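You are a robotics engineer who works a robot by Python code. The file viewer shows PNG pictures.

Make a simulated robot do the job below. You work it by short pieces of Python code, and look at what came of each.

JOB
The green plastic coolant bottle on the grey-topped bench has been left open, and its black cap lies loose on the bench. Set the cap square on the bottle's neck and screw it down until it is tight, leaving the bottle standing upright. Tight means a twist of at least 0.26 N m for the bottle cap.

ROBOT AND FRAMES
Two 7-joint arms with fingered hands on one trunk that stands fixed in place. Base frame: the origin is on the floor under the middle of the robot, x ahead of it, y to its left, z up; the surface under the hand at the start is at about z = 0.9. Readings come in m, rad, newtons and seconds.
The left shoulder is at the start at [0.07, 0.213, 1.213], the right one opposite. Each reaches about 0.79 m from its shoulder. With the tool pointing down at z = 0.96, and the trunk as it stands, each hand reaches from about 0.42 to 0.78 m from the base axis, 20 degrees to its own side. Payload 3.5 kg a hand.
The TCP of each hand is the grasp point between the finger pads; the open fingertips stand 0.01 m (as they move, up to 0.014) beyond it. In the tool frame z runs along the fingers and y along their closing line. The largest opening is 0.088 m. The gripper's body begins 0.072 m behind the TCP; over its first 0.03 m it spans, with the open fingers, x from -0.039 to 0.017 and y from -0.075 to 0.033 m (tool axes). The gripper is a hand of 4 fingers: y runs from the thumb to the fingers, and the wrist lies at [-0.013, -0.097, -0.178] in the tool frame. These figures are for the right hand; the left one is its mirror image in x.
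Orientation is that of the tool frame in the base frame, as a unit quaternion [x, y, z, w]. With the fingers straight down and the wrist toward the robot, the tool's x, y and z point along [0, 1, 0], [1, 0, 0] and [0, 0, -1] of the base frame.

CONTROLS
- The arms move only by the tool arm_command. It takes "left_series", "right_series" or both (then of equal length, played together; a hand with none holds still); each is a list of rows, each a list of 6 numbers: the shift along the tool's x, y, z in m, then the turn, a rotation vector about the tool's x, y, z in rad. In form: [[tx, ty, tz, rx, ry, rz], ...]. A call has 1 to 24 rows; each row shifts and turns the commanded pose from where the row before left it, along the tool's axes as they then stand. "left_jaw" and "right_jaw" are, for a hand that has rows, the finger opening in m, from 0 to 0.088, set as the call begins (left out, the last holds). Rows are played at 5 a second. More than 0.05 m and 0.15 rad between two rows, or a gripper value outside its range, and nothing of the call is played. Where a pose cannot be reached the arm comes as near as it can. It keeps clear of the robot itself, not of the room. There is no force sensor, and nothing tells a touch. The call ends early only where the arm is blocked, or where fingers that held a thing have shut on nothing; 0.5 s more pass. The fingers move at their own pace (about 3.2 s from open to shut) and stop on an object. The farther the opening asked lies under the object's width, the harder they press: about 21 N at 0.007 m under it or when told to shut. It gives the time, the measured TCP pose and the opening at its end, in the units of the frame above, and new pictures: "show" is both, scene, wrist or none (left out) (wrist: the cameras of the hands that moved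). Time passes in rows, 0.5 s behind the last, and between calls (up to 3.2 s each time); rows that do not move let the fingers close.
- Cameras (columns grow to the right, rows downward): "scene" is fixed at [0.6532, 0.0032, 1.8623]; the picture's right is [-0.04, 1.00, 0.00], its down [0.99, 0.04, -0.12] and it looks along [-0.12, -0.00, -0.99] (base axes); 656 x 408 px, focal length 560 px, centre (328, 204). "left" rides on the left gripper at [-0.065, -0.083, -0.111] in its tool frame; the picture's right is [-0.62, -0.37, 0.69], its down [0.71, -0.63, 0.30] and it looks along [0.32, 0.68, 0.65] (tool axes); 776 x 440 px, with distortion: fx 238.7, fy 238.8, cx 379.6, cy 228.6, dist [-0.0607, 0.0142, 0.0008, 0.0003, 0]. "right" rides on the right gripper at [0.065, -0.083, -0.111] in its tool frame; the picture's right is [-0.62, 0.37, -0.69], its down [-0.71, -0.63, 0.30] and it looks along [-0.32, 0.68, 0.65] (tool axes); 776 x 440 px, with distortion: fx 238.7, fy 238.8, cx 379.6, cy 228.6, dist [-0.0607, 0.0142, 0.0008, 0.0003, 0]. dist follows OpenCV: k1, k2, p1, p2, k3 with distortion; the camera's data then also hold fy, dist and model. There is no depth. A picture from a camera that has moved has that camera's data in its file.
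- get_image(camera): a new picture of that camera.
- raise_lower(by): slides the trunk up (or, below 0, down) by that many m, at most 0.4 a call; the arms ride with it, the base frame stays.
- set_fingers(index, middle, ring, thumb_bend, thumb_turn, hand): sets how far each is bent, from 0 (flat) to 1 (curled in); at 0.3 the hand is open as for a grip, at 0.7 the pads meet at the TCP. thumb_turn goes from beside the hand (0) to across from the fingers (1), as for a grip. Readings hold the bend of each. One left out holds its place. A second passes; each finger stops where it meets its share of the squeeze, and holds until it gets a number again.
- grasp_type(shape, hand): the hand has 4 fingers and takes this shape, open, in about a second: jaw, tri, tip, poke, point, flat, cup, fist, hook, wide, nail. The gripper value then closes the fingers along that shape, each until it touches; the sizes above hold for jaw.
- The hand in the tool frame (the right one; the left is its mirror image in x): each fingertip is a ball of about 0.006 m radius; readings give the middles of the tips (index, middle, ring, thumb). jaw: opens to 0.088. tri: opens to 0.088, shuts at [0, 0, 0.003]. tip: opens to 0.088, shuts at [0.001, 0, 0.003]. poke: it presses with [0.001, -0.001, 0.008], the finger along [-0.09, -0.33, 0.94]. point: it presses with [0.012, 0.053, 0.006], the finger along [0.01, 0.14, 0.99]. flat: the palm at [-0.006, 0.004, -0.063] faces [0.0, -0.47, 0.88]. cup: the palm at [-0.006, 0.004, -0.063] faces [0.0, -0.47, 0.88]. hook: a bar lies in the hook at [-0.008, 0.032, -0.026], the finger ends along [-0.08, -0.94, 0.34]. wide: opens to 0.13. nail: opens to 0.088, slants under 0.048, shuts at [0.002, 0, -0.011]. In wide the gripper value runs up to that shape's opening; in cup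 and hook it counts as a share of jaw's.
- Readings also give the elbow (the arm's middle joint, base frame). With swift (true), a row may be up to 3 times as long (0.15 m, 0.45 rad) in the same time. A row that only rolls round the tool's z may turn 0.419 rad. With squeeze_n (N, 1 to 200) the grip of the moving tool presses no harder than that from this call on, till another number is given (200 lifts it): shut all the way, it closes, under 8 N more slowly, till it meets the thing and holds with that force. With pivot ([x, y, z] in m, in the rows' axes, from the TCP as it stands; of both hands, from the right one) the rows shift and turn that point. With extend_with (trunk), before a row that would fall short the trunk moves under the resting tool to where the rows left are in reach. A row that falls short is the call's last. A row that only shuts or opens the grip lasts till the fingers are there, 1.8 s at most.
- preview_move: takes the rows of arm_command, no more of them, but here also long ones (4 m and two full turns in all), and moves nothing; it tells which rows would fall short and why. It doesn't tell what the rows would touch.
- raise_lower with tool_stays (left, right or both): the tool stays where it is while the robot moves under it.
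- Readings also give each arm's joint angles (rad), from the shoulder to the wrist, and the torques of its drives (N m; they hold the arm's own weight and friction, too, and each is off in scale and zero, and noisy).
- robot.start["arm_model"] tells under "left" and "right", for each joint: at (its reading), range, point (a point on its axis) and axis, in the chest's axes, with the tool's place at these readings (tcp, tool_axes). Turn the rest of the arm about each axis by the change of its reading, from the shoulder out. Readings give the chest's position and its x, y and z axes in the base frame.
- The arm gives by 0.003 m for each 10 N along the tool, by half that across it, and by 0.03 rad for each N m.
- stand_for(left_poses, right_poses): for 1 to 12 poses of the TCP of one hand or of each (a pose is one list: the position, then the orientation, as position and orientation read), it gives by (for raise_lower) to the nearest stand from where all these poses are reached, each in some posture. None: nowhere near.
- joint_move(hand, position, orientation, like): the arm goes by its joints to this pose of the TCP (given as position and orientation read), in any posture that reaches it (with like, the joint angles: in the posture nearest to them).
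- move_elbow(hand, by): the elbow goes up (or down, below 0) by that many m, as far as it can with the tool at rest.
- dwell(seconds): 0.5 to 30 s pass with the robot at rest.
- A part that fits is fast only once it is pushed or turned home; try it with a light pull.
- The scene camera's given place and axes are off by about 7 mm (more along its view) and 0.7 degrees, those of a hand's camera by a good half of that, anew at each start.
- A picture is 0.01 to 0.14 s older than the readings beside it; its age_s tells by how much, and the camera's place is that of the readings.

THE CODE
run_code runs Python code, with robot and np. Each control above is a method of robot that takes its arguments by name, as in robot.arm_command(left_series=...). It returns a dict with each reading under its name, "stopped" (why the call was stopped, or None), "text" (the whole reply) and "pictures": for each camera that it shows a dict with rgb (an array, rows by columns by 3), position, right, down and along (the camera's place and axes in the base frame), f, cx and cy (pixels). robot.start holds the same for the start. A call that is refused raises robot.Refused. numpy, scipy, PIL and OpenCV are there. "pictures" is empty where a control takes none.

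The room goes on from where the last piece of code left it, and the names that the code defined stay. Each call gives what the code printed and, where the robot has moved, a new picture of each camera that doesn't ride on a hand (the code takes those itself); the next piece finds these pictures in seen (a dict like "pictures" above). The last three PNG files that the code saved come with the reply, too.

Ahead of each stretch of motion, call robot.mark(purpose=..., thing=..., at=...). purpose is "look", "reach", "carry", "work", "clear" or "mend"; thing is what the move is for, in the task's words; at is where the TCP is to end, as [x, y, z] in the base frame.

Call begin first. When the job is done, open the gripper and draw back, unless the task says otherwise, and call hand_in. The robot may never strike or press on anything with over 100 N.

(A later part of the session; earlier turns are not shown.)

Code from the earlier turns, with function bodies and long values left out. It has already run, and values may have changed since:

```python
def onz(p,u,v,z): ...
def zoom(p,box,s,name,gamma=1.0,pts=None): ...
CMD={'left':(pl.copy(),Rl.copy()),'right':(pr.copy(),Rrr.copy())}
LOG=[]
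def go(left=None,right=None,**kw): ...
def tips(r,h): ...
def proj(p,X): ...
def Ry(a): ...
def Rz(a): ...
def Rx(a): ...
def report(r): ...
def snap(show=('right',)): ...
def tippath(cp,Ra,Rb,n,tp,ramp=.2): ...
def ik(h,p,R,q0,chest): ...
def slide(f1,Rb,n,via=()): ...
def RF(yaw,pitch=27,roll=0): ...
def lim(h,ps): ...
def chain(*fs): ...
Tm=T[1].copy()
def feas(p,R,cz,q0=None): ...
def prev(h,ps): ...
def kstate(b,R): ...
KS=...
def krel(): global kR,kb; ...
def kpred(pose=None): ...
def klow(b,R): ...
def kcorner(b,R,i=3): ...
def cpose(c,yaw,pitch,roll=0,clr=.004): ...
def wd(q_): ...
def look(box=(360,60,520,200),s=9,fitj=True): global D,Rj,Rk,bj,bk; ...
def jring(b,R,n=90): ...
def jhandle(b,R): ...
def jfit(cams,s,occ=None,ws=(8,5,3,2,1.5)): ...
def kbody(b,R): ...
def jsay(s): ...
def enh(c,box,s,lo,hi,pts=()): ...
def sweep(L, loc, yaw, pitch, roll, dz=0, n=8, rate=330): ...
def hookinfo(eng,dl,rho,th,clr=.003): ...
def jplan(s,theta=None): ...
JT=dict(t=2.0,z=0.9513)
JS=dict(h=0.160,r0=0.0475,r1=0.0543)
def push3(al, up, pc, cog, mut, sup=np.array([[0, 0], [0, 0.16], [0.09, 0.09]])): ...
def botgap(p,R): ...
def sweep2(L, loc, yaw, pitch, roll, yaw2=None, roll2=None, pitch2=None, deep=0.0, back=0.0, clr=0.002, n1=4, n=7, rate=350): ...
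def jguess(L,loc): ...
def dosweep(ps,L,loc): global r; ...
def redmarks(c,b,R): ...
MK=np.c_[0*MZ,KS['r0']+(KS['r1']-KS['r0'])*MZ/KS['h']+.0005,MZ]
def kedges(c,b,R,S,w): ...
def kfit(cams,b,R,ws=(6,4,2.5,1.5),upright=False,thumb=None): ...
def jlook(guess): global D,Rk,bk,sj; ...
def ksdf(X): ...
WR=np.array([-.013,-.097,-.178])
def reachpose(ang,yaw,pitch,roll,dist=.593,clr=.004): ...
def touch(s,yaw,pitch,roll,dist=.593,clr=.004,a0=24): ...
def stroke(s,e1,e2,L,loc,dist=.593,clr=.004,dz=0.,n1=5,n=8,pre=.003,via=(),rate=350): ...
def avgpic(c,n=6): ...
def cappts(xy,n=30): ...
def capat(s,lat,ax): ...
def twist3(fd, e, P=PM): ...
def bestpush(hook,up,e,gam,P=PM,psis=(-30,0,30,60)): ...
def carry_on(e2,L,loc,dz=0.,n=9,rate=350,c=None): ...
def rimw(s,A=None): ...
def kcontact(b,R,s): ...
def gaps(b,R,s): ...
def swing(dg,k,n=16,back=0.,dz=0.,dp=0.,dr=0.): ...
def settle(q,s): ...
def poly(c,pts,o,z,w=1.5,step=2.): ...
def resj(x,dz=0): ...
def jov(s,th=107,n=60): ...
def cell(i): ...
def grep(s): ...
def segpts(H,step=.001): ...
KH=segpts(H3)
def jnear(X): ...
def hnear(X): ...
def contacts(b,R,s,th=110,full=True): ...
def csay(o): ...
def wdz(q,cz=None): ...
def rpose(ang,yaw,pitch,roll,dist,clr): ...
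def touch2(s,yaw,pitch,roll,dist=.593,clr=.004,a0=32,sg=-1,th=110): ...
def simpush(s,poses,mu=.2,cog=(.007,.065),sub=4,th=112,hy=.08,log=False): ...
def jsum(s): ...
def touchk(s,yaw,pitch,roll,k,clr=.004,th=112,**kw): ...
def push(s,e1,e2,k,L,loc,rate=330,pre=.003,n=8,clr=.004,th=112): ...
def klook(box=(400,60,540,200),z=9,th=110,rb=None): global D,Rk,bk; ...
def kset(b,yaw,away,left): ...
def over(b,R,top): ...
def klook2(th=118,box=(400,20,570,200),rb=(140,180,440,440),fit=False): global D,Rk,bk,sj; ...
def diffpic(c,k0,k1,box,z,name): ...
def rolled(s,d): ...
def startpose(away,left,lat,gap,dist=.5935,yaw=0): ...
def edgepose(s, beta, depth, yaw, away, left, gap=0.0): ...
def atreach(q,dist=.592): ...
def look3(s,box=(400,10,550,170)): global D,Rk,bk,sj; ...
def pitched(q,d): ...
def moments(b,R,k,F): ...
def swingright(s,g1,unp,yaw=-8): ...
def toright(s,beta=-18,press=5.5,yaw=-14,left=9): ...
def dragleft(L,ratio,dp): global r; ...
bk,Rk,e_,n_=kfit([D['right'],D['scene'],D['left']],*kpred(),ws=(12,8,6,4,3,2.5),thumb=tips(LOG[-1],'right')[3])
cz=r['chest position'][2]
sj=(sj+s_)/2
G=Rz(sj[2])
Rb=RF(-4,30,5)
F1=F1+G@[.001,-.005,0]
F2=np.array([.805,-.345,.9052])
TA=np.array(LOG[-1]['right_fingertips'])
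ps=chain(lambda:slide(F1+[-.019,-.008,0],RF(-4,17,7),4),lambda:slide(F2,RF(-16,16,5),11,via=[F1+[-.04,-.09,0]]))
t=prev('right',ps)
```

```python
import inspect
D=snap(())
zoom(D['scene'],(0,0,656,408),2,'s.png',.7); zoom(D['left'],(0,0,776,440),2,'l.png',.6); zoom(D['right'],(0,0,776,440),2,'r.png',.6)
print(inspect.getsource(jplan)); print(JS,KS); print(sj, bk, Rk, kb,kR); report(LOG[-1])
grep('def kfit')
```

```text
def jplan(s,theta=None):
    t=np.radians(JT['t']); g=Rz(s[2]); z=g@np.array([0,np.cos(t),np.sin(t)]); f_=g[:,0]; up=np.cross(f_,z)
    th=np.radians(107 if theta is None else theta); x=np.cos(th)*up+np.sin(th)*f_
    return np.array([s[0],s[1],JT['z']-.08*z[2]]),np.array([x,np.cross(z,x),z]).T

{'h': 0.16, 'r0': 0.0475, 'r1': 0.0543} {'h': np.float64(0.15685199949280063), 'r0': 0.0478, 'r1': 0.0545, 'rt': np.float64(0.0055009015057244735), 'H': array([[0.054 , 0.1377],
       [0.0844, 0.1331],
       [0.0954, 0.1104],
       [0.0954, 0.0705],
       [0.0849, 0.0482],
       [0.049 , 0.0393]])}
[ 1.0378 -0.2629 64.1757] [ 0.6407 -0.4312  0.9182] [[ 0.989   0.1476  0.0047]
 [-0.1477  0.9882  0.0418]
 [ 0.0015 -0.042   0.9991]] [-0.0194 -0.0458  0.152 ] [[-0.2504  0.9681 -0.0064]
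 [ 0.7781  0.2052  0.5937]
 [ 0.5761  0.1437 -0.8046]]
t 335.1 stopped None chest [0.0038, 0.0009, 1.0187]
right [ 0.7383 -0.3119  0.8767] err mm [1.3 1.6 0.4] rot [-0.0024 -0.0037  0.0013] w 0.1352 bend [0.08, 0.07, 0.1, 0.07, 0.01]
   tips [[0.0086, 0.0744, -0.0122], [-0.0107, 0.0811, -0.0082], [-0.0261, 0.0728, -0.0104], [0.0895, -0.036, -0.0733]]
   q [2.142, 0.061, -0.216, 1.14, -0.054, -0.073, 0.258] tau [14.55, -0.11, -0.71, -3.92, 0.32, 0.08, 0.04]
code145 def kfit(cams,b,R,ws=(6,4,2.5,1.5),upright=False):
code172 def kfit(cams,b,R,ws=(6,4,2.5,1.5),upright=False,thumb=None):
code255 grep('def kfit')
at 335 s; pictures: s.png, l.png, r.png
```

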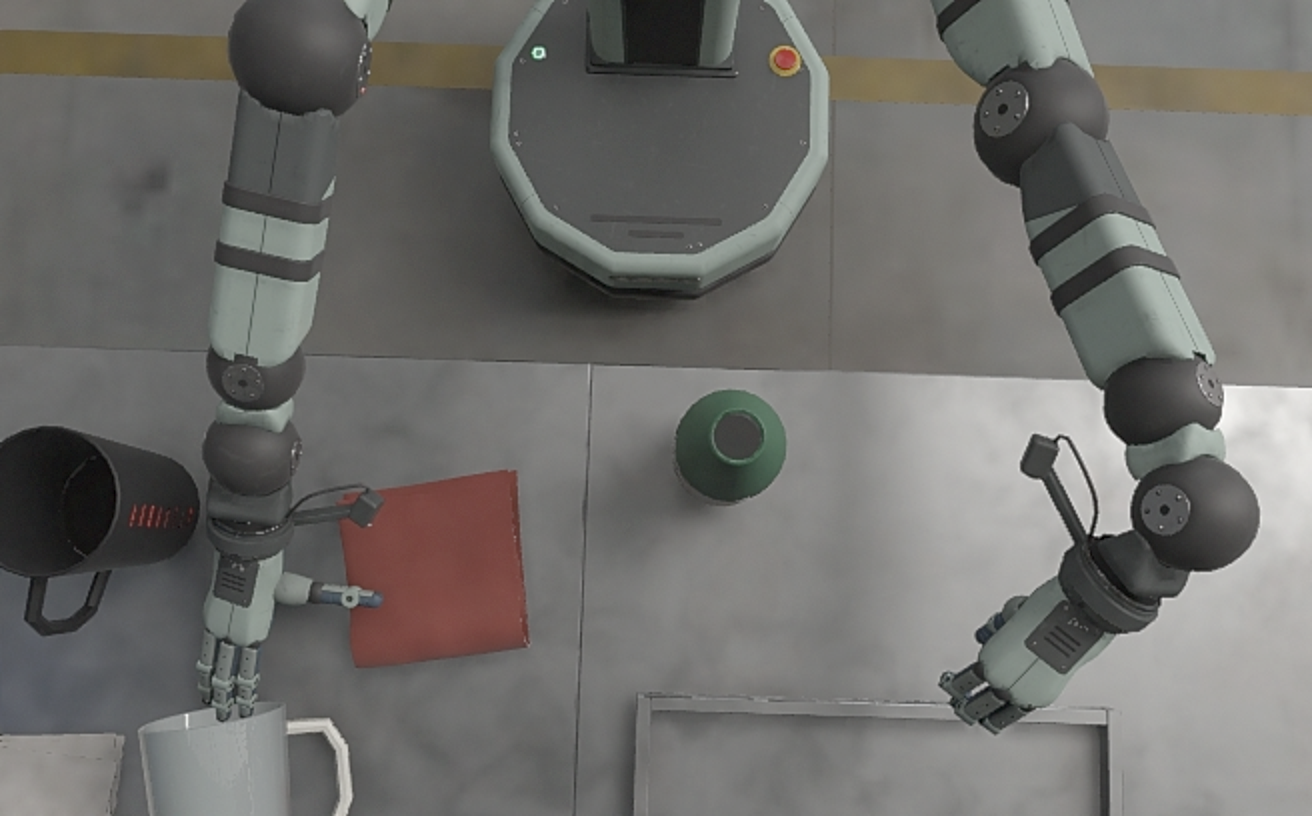

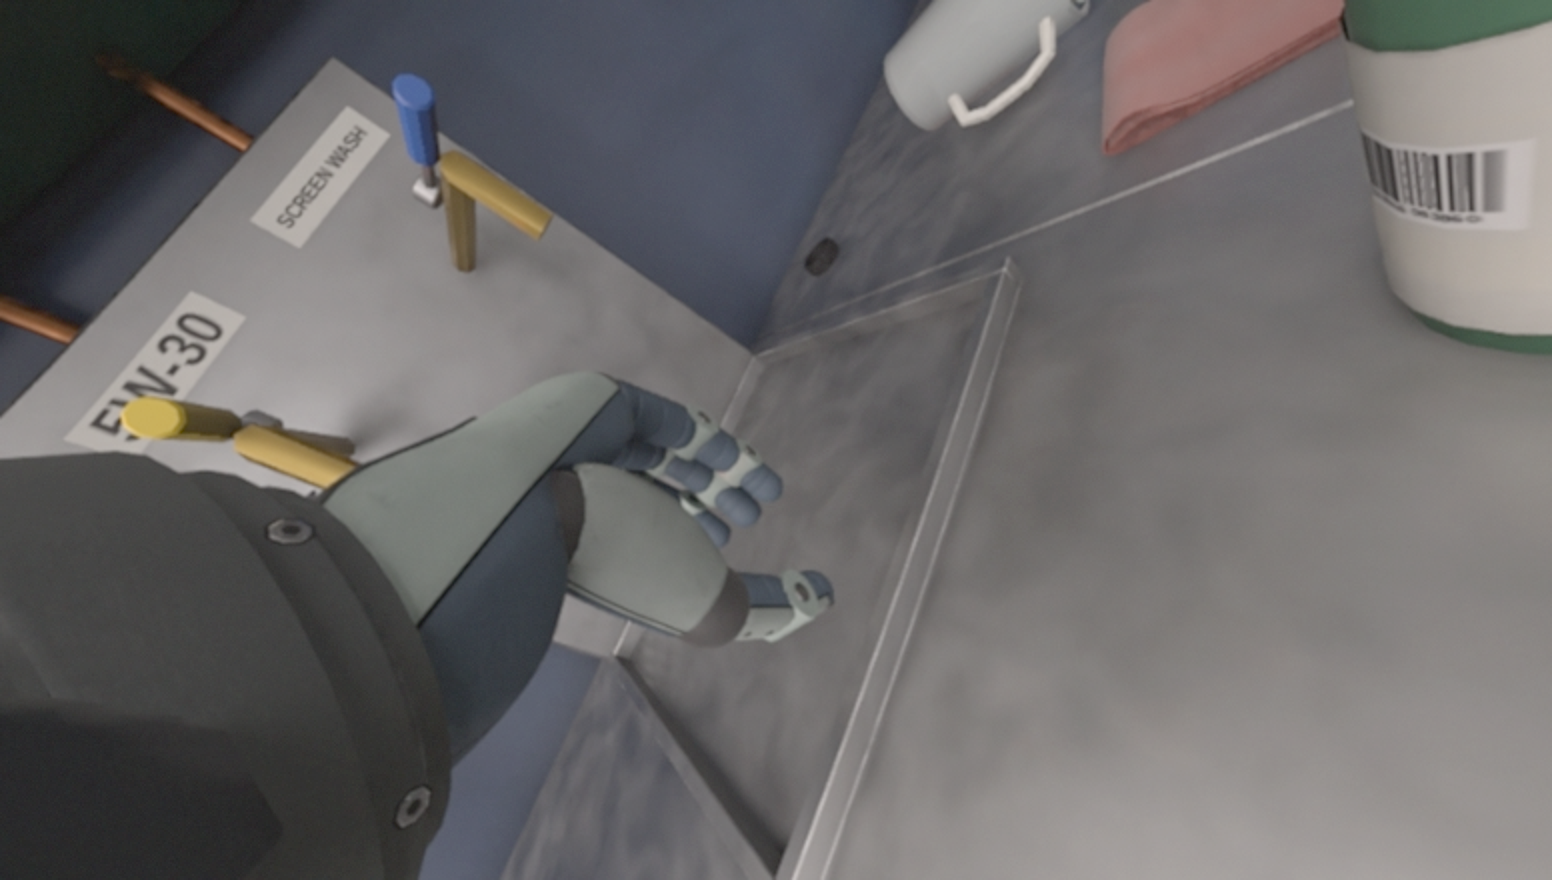

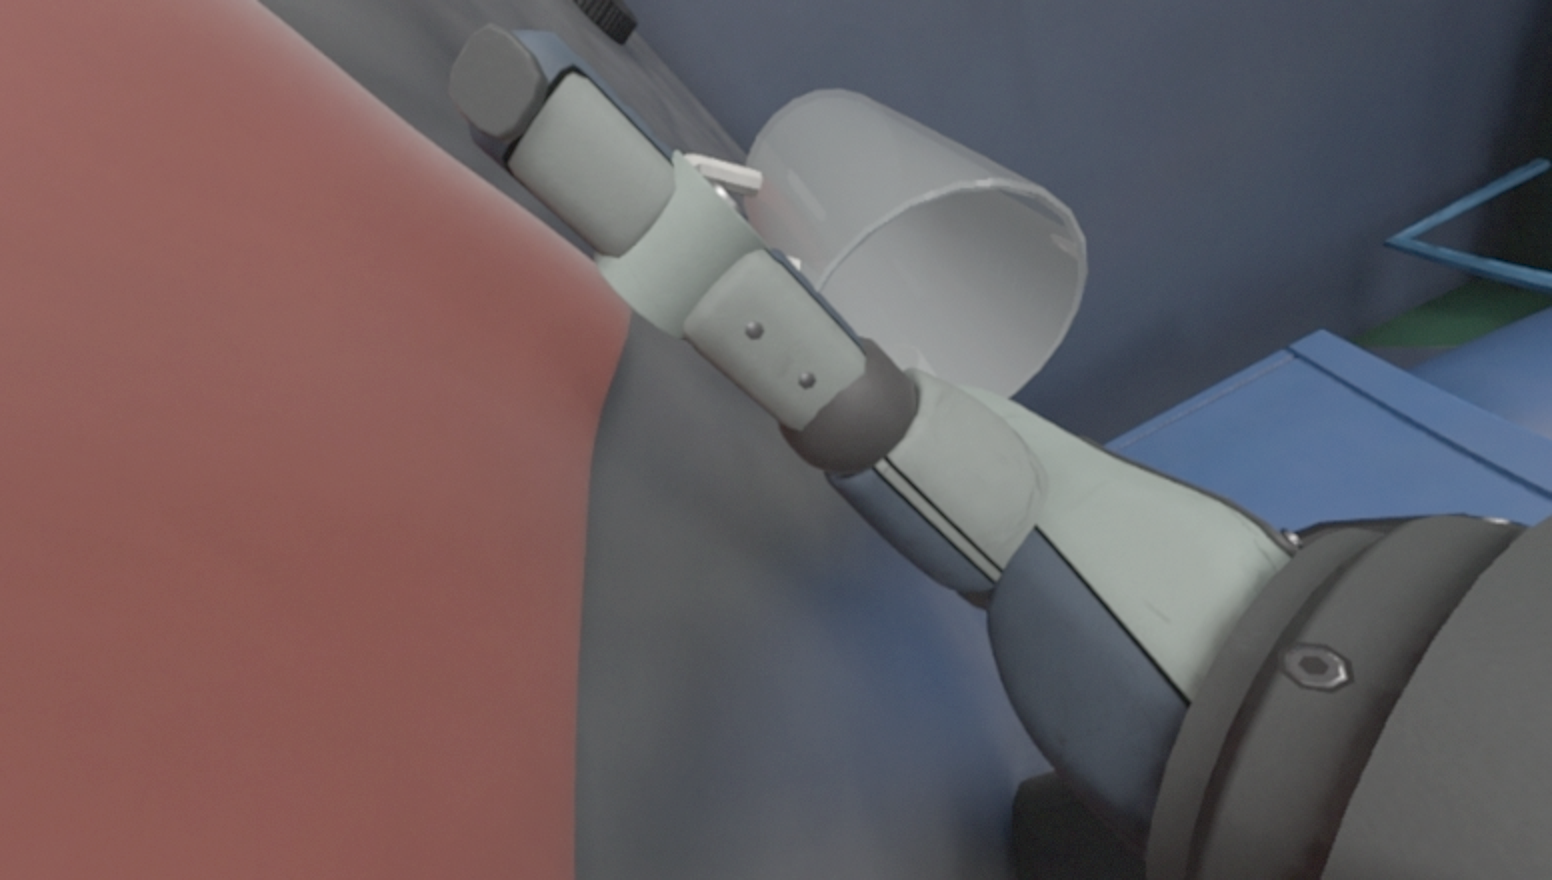

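```python
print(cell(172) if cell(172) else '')
sj,e_,n_=jfit([D['left'],D['right'],D['scene']],[.955,-.325,98],ws=(14,10,8,6,4,3,2,1.5)); print(jsay(sj),e_,n_)
bk,Rk,e_,n_=kfit([D['scene']],np.array([.640,-.428,.9016]),Rz(-8),upright=True); print(kstate(bk,Rk),e_,n_)
P_=np.vstack([jov(sj,88),kbody(bk,Rk),bk+KH[::6]@Rk.T,bk+MK@Rk.T])
zoom(D['scene'],(0,190,300,408),5,'s.png',.55,proj(D['scene'],P_)); zoom(D['left'],(390,0,600,150),7,'l.png',.6,proj(D['left'],P_)); zoom(D['right'],(270,0,570,220),4,'r.png',.6,proj(D['right'],P_))
print(JT, Tm)
```

```text
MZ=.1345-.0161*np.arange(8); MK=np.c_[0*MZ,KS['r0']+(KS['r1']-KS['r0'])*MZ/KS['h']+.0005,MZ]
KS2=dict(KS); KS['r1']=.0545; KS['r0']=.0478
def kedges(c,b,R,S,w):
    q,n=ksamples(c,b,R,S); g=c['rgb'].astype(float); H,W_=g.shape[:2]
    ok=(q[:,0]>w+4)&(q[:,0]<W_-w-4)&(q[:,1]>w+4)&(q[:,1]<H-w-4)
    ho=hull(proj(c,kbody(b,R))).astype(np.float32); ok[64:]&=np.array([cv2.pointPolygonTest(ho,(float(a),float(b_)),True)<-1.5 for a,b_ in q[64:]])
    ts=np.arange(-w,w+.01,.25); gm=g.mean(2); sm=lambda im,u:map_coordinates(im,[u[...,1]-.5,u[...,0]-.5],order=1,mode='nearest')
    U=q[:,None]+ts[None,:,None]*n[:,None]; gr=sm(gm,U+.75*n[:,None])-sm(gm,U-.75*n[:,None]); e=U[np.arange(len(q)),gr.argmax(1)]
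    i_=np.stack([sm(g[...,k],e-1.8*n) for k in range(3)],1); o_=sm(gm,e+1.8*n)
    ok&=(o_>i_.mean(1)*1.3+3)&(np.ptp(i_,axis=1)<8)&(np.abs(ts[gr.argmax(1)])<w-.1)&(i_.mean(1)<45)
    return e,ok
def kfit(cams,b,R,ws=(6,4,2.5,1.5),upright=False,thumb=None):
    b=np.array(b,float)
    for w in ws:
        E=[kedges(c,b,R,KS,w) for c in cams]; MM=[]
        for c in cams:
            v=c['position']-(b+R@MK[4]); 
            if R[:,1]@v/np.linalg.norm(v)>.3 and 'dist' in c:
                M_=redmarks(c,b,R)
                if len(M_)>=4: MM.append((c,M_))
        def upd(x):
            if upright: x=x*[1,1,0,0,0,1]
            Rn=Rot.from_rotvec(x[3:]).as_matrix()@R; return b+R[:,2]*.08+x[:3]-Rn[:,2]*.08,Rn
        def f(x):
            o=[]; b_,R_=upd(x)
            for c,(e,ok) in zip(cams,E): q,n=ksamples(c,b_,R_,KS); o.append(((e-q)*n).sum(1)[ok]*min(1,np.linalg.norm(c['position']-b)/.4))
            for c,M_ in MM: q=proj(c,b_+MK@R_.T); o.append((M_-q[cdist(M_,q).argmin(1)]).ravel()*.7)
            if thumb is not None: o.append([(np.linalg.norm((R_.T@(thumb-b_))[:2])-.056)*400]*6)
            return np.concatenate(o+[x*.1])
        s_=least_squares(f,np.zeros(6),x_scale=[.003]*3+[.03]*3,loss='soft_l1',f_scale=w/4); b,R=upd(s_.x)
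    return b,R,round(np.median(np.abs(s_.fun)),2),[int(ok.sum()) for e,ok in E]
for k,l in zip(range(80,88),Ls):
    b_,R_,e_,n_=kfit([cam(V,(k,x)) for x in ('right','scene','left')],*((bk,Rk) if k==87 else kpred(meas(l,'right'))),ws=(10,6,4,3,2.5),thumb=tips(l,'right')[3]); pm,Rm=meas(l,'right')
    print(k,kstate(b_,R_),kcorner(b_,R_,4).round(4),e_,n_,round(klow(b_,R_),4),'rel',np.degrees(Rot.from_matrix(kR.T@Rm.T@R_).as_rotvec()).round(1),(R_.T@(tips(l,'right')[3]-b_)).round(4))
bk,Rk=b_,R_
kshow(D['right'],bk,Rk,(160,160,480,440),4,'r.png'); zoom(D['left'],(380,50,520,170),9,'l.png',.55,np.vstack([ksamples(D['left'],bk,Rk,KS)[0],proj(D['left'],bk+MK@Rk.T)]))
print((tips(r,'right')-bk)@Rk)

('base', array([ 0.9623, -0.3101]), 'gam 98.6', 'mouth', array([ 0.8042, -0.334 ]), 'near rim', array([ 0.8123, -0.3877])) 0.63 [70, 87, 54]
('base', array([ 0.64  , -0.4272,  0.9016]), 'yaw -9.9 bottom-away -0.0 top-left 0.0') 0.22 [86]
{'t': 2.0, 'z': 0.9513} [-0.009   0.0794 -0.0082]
at 335 s; pictures: s.png, l.png, r.png
```

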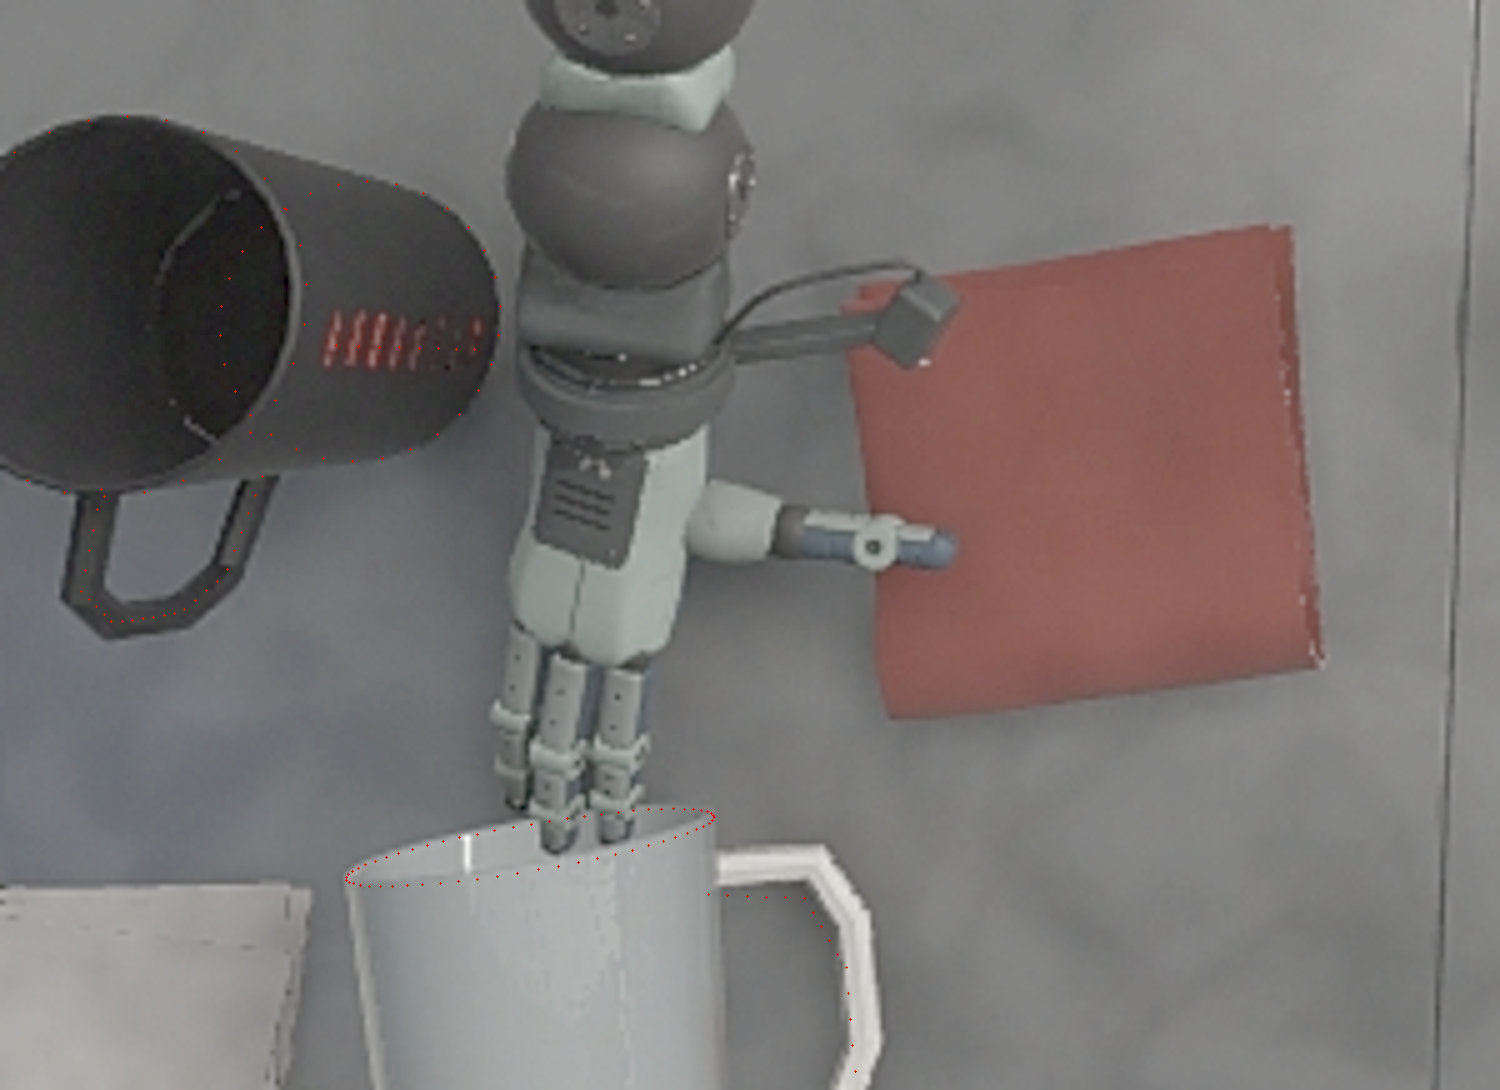

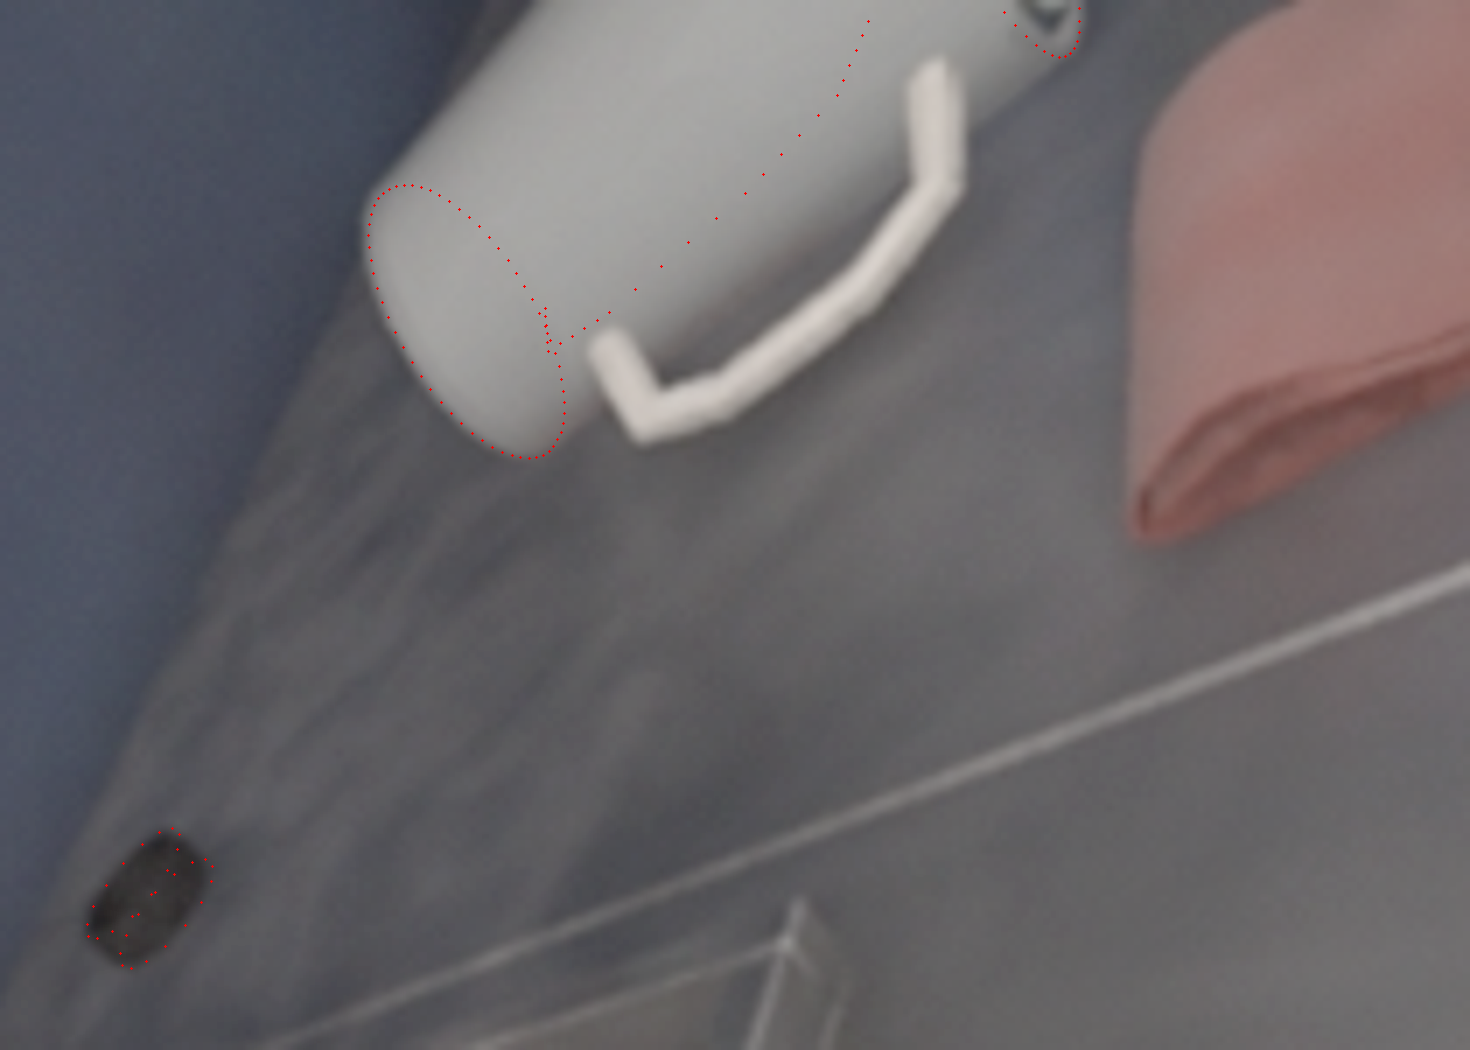

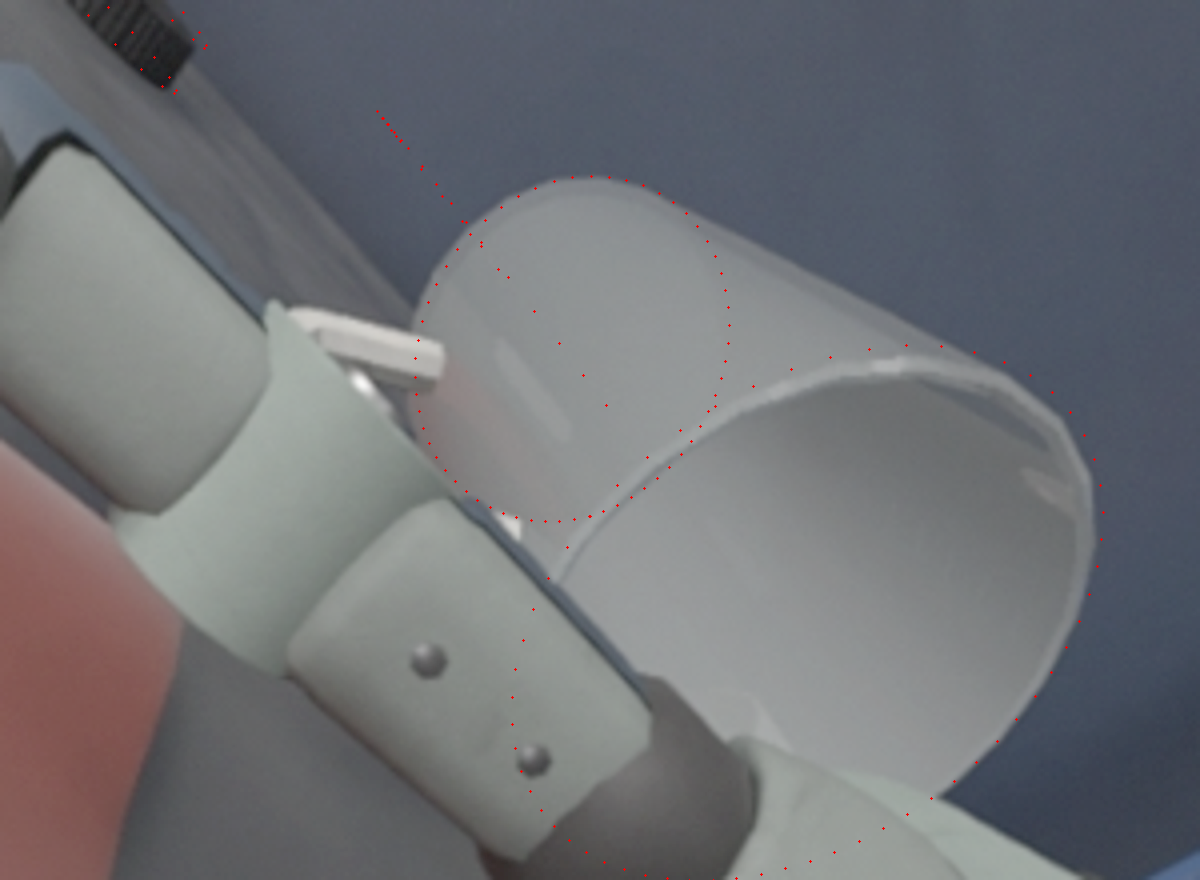

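```python
def jugR(yaw,tau,left=0): return Rz(yaw)@Rx(-left)@Ry(tau)
print(Ry(30)@[0,0,1],Rx(-10)@[0,0,1])
bj,Rj=jplan(sj); lip=bj+Rj[:,2]*.16+np.cross(Rz(sj[2])[:,0],Rj[:,2])*.0523; print('top lip',lip)
hd=sj[2]-90
for tau in (33,36,39):
    Rb=jugR(hd,tau); b=lip-Rb@[.066,0,.1415]; pin=b+Rb@[-.053,0,.137]
    print(tau,'b',b.round(4),'clr',round(klow(b,Rb),4),'pin',pin.round(4))
    for pit in (5,-5,-15):
        R=RF(hd+7,pit); q=(pin+.008*R[:,0],R); w=q[0]+R@WR; print('   ',pit,w.round(3),round(wdz(q),4),[ (cz_,feas(q,cz_)) if 0 else '' for cz_ in ()])
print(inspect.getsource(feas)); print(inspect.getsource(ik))
P_=np.vstack([jov(sj,118)])
zoom(D['left'],(390,0,600,150),7,'l.png',.6,proj(D['left'],P_)); zoom(D['right'],(270,0,570,220),4,'r.png',.6,proj(D['right'],P_))
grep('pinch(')
```

```text
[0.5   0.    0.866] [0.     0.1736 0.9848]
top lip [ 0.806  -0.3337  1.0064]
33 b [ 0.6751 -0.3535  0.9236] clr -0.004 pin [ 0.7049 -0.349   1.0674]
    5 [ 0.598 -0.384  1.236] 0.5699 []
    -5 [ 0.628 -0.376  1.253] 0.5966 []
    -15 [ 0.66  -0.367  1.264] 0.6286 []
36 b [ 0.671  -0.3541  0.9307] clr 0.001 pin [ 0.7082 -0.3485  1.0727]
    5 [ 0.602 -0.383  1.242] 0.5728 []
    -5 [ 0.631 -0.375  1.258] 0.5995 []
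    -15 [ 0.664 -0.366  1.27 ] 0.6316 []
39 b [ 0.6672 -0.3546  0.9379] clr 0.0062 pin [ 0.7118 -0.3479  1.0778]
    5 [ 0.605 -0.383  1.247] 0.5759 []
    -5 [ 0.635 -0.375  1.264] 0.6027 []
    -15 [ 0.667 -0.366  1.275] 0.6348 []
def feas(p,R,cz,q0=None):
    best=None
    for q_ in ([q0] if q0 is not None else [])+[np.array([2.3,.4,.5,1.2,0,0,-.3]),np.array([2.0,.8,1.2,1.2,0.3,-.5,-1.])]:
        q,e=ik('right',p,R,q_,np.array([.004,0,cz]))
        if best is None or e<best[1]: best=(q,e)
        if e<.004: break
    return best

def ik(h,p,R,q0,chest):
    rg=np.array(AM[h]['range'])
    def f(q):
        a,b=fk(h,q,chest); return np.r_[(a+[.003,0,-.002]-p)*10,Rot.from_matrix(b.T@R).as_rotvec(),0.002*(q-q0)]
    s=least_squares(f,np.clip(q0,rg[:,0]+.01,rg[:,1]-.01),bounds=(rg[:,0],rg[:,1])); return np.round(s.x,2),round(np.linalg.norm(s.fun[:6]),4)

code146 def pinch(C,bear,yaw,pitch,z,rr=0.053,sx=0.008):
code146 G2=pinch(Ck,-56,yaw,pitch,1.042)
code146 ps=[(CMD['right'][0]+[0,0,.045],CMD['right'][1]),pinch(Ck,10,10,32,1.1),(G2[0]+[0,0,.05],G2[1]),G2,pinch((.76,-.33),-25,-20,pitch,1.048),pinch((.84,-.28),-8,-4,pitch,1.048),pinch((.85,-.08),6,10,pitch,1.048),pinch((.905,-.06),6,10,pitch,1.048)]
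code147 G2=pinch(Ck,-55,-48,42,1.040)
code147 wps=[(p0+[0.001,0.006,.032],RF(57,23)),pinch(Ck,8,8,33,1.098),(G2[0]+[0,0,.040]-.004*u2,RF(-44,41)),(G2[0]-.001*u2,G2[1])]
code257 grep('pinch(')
at 335 s; pictures: l.png, r.png
```

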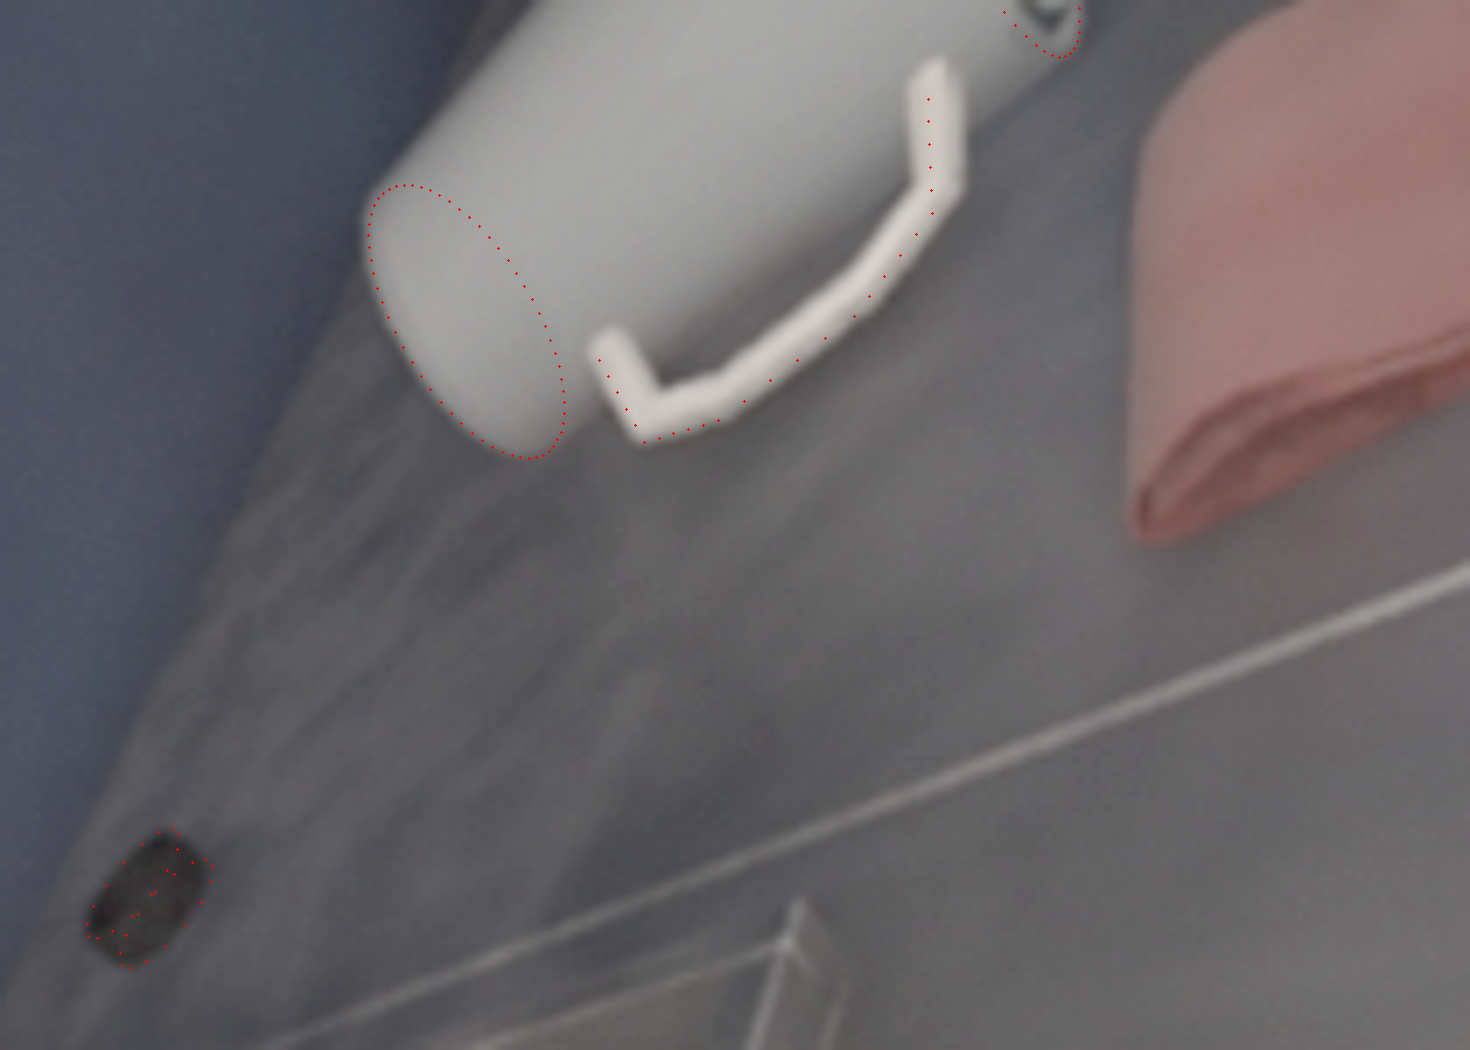

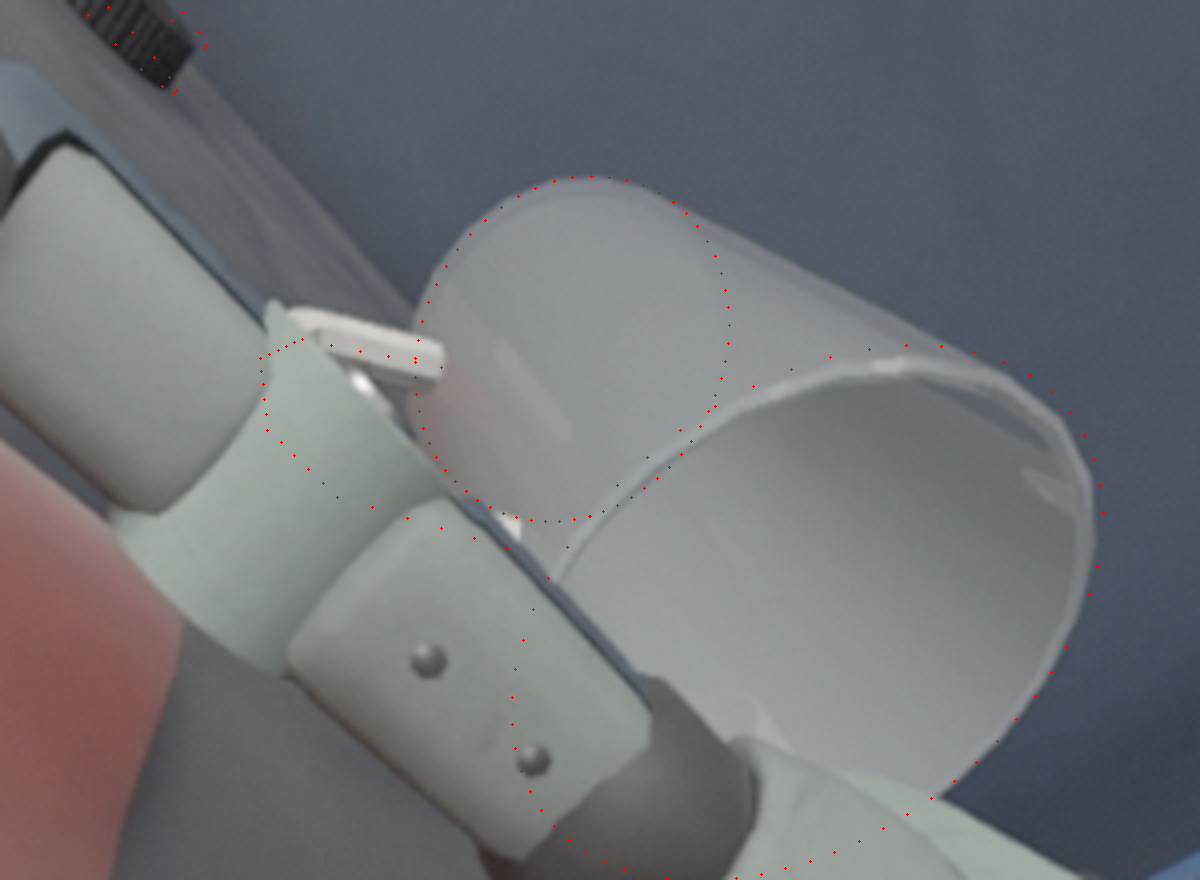

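```python
print([onz(D['scene'],u,v,.908).round(3) for u,v in [(178,333),(168,249),(264,323),(258,235)]], jhandle(*jplan(sj,117))[:,1].max())
p,R=CMD['right']; f0=p+R@Tm; print(f0)
ps=slide(f0+[-.052,-.008,0],RF(-16,16,5),10); print(lim('right',ps),prev('right',ps))
robot.mark(purpose='mend',thing='clear jug (to fetch the cap that rolled away)',at=ps[-1][0].tolist())
r=go(right=ps)
D=snap(())
sj,e_,n_=jfit([D['left'],D['right'],D['scene']],sj+[-.05,-.008,0],ws=(14,10,8,6,4,3,2,1.5)); print(jsay(sj),e_,n_)
P_=np.vstack([jov(sj,117),kbody(bk,Rk),bk+KH[::6]@Rk.T,bk+MK@Rk.T])
zoom(D['scene'],(0,190,300,408),5,'s.png',.55,proj(D['scene'],P_))
```

```text
[array([ 0.765, -0.236,  0.908]), array([ 0.626, -0.262,  0.908]), array([ 0.744, -0.092,  0.908]), array([ 0.597, -0.11 ,  0.908])] -0.23699754745491916
[ 0.805  -0.345   0.9052]
(np.float64(0.007), np.float64(0.0)) every row is in reach

t 337.3 stopped None chest [0.0038, 0.0006, 1.0187]
right [ 0.6863 -0.319   0.8756] err mm [ 1.3  2.5 -0.7] rot [-0.0014  0.0021  0.0003] w 0.1352 bend [0.08, 0.07, 0.09, 0.07, 0.01]
   tips [[0.0086, 0.0744, -0.0122], [-0.0087, 0.0811, -0.0085], [-0.0263, 0.0733, -0.0124], [0.0895, -0.036, -0.0733]]
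   q [2.297, 0.061, -0.243, 1.456, -0.079, 0.087, 0.218] tau [14.33, -0.12, -0.4, -4.45, 0.11, 0.49, 0.02]
('base', array([ 0.9572, -0.3086]), 'gam 97.7', 'mouth', array([ 0.7987, -0.3301]), 'near rim', array([ 0.806 , -0.3839])) 0.66 [71, 106, 59]
at 337 s; pictures: scene, s.png
```

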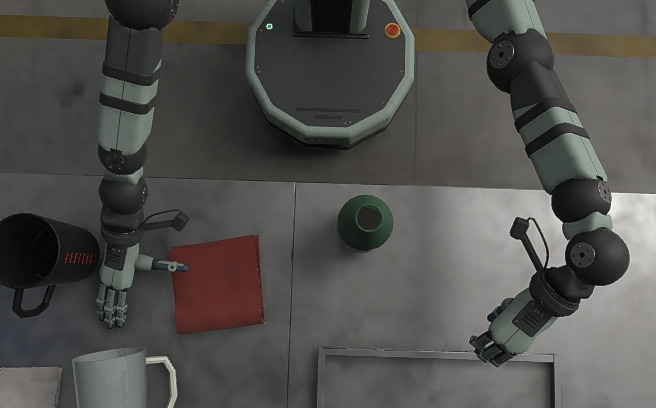

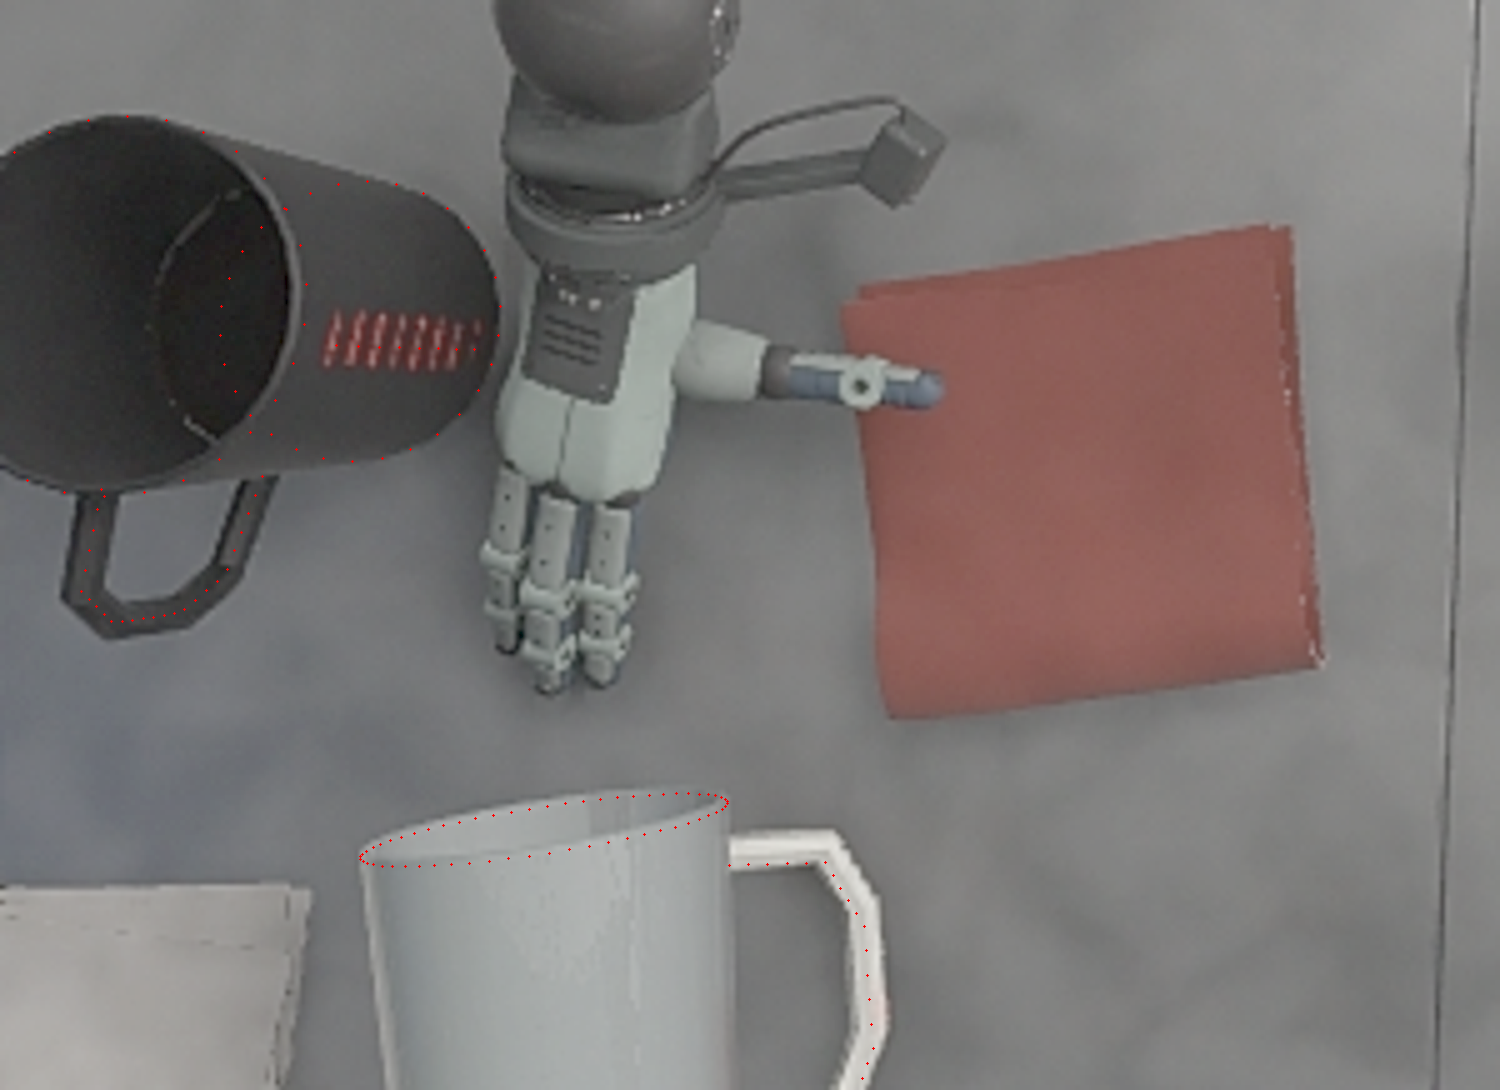

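```python
p,R=CMD['right']; f0=p+R@Tm; Rr=RF(-16,16,5)
ps=chain(lambda:tippath([f0,f0+[.012,.004,.014],np.array([.815,-.331,.921]),np.array([.823,-.330,.9052])],R,Rr,7,Tm,.3),lambda:slide([.766,-.350,.9052],Rr,11))
print(lim('right',ps),prev('right',ps))
robot.mark(purpose='mend',thing='clear jug (to fetch the cap that rolled away)',at=ps[-1][0].tolist())
r=go(right=ps)
D=snap(())
sj,e_,n_=jfit([D['left'],D['right'],D['scene']],sj+[-.05,-.008,2],ws=(14,10,8,6,4,3,2,1.5)); print(jsay(sj),e_,n_)
P_=np.vstack([jov(sj,117),kbody(bk,Rk),bk+KH[::6]@Rk.T,bk+MK@Rk.T])
zoom(D['scene'],(0,190,300,408),5,'s.png',.55,proj(D['scene'],P_))
```

```text
(np.float64(0.016), np.float64(0.0)) every row is in reach

t 341.4 stopped None chest [0.0036, 0.001, 1.0187]
right [ 0.6999 -0.3147  0.8778] err mm [1.9 3.8 1.5] rot [-0.0016 -0.0054  0.0042] w 0.1352 bend [0.08, 0.08, 0.09, 0.07, 0.01]
   tips [[0.0086, 0.0744, -0.0122], [-0.0096, 0.08, -0.0082], [-0.0256, 0.0739, -0.0119], [0.0895, -0.036, -0.0733]]
   q [2.267, 0.061, -0.227, 1.389, -0.065, 0.058, 0.225] tau [13.35, -0.09, -0.36, -3.39, 0.26, 0.02, 0.08]
('base', array([ 0.9088, -0.3189]), 'gam 100.9', 'mouth', array([ 0.7517, -0.3492]), 'near rim', array([ 0.762 , -0.4025])) 0.29 [40, 90, 74]
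at 341 s; pictures: scene, s.png
```

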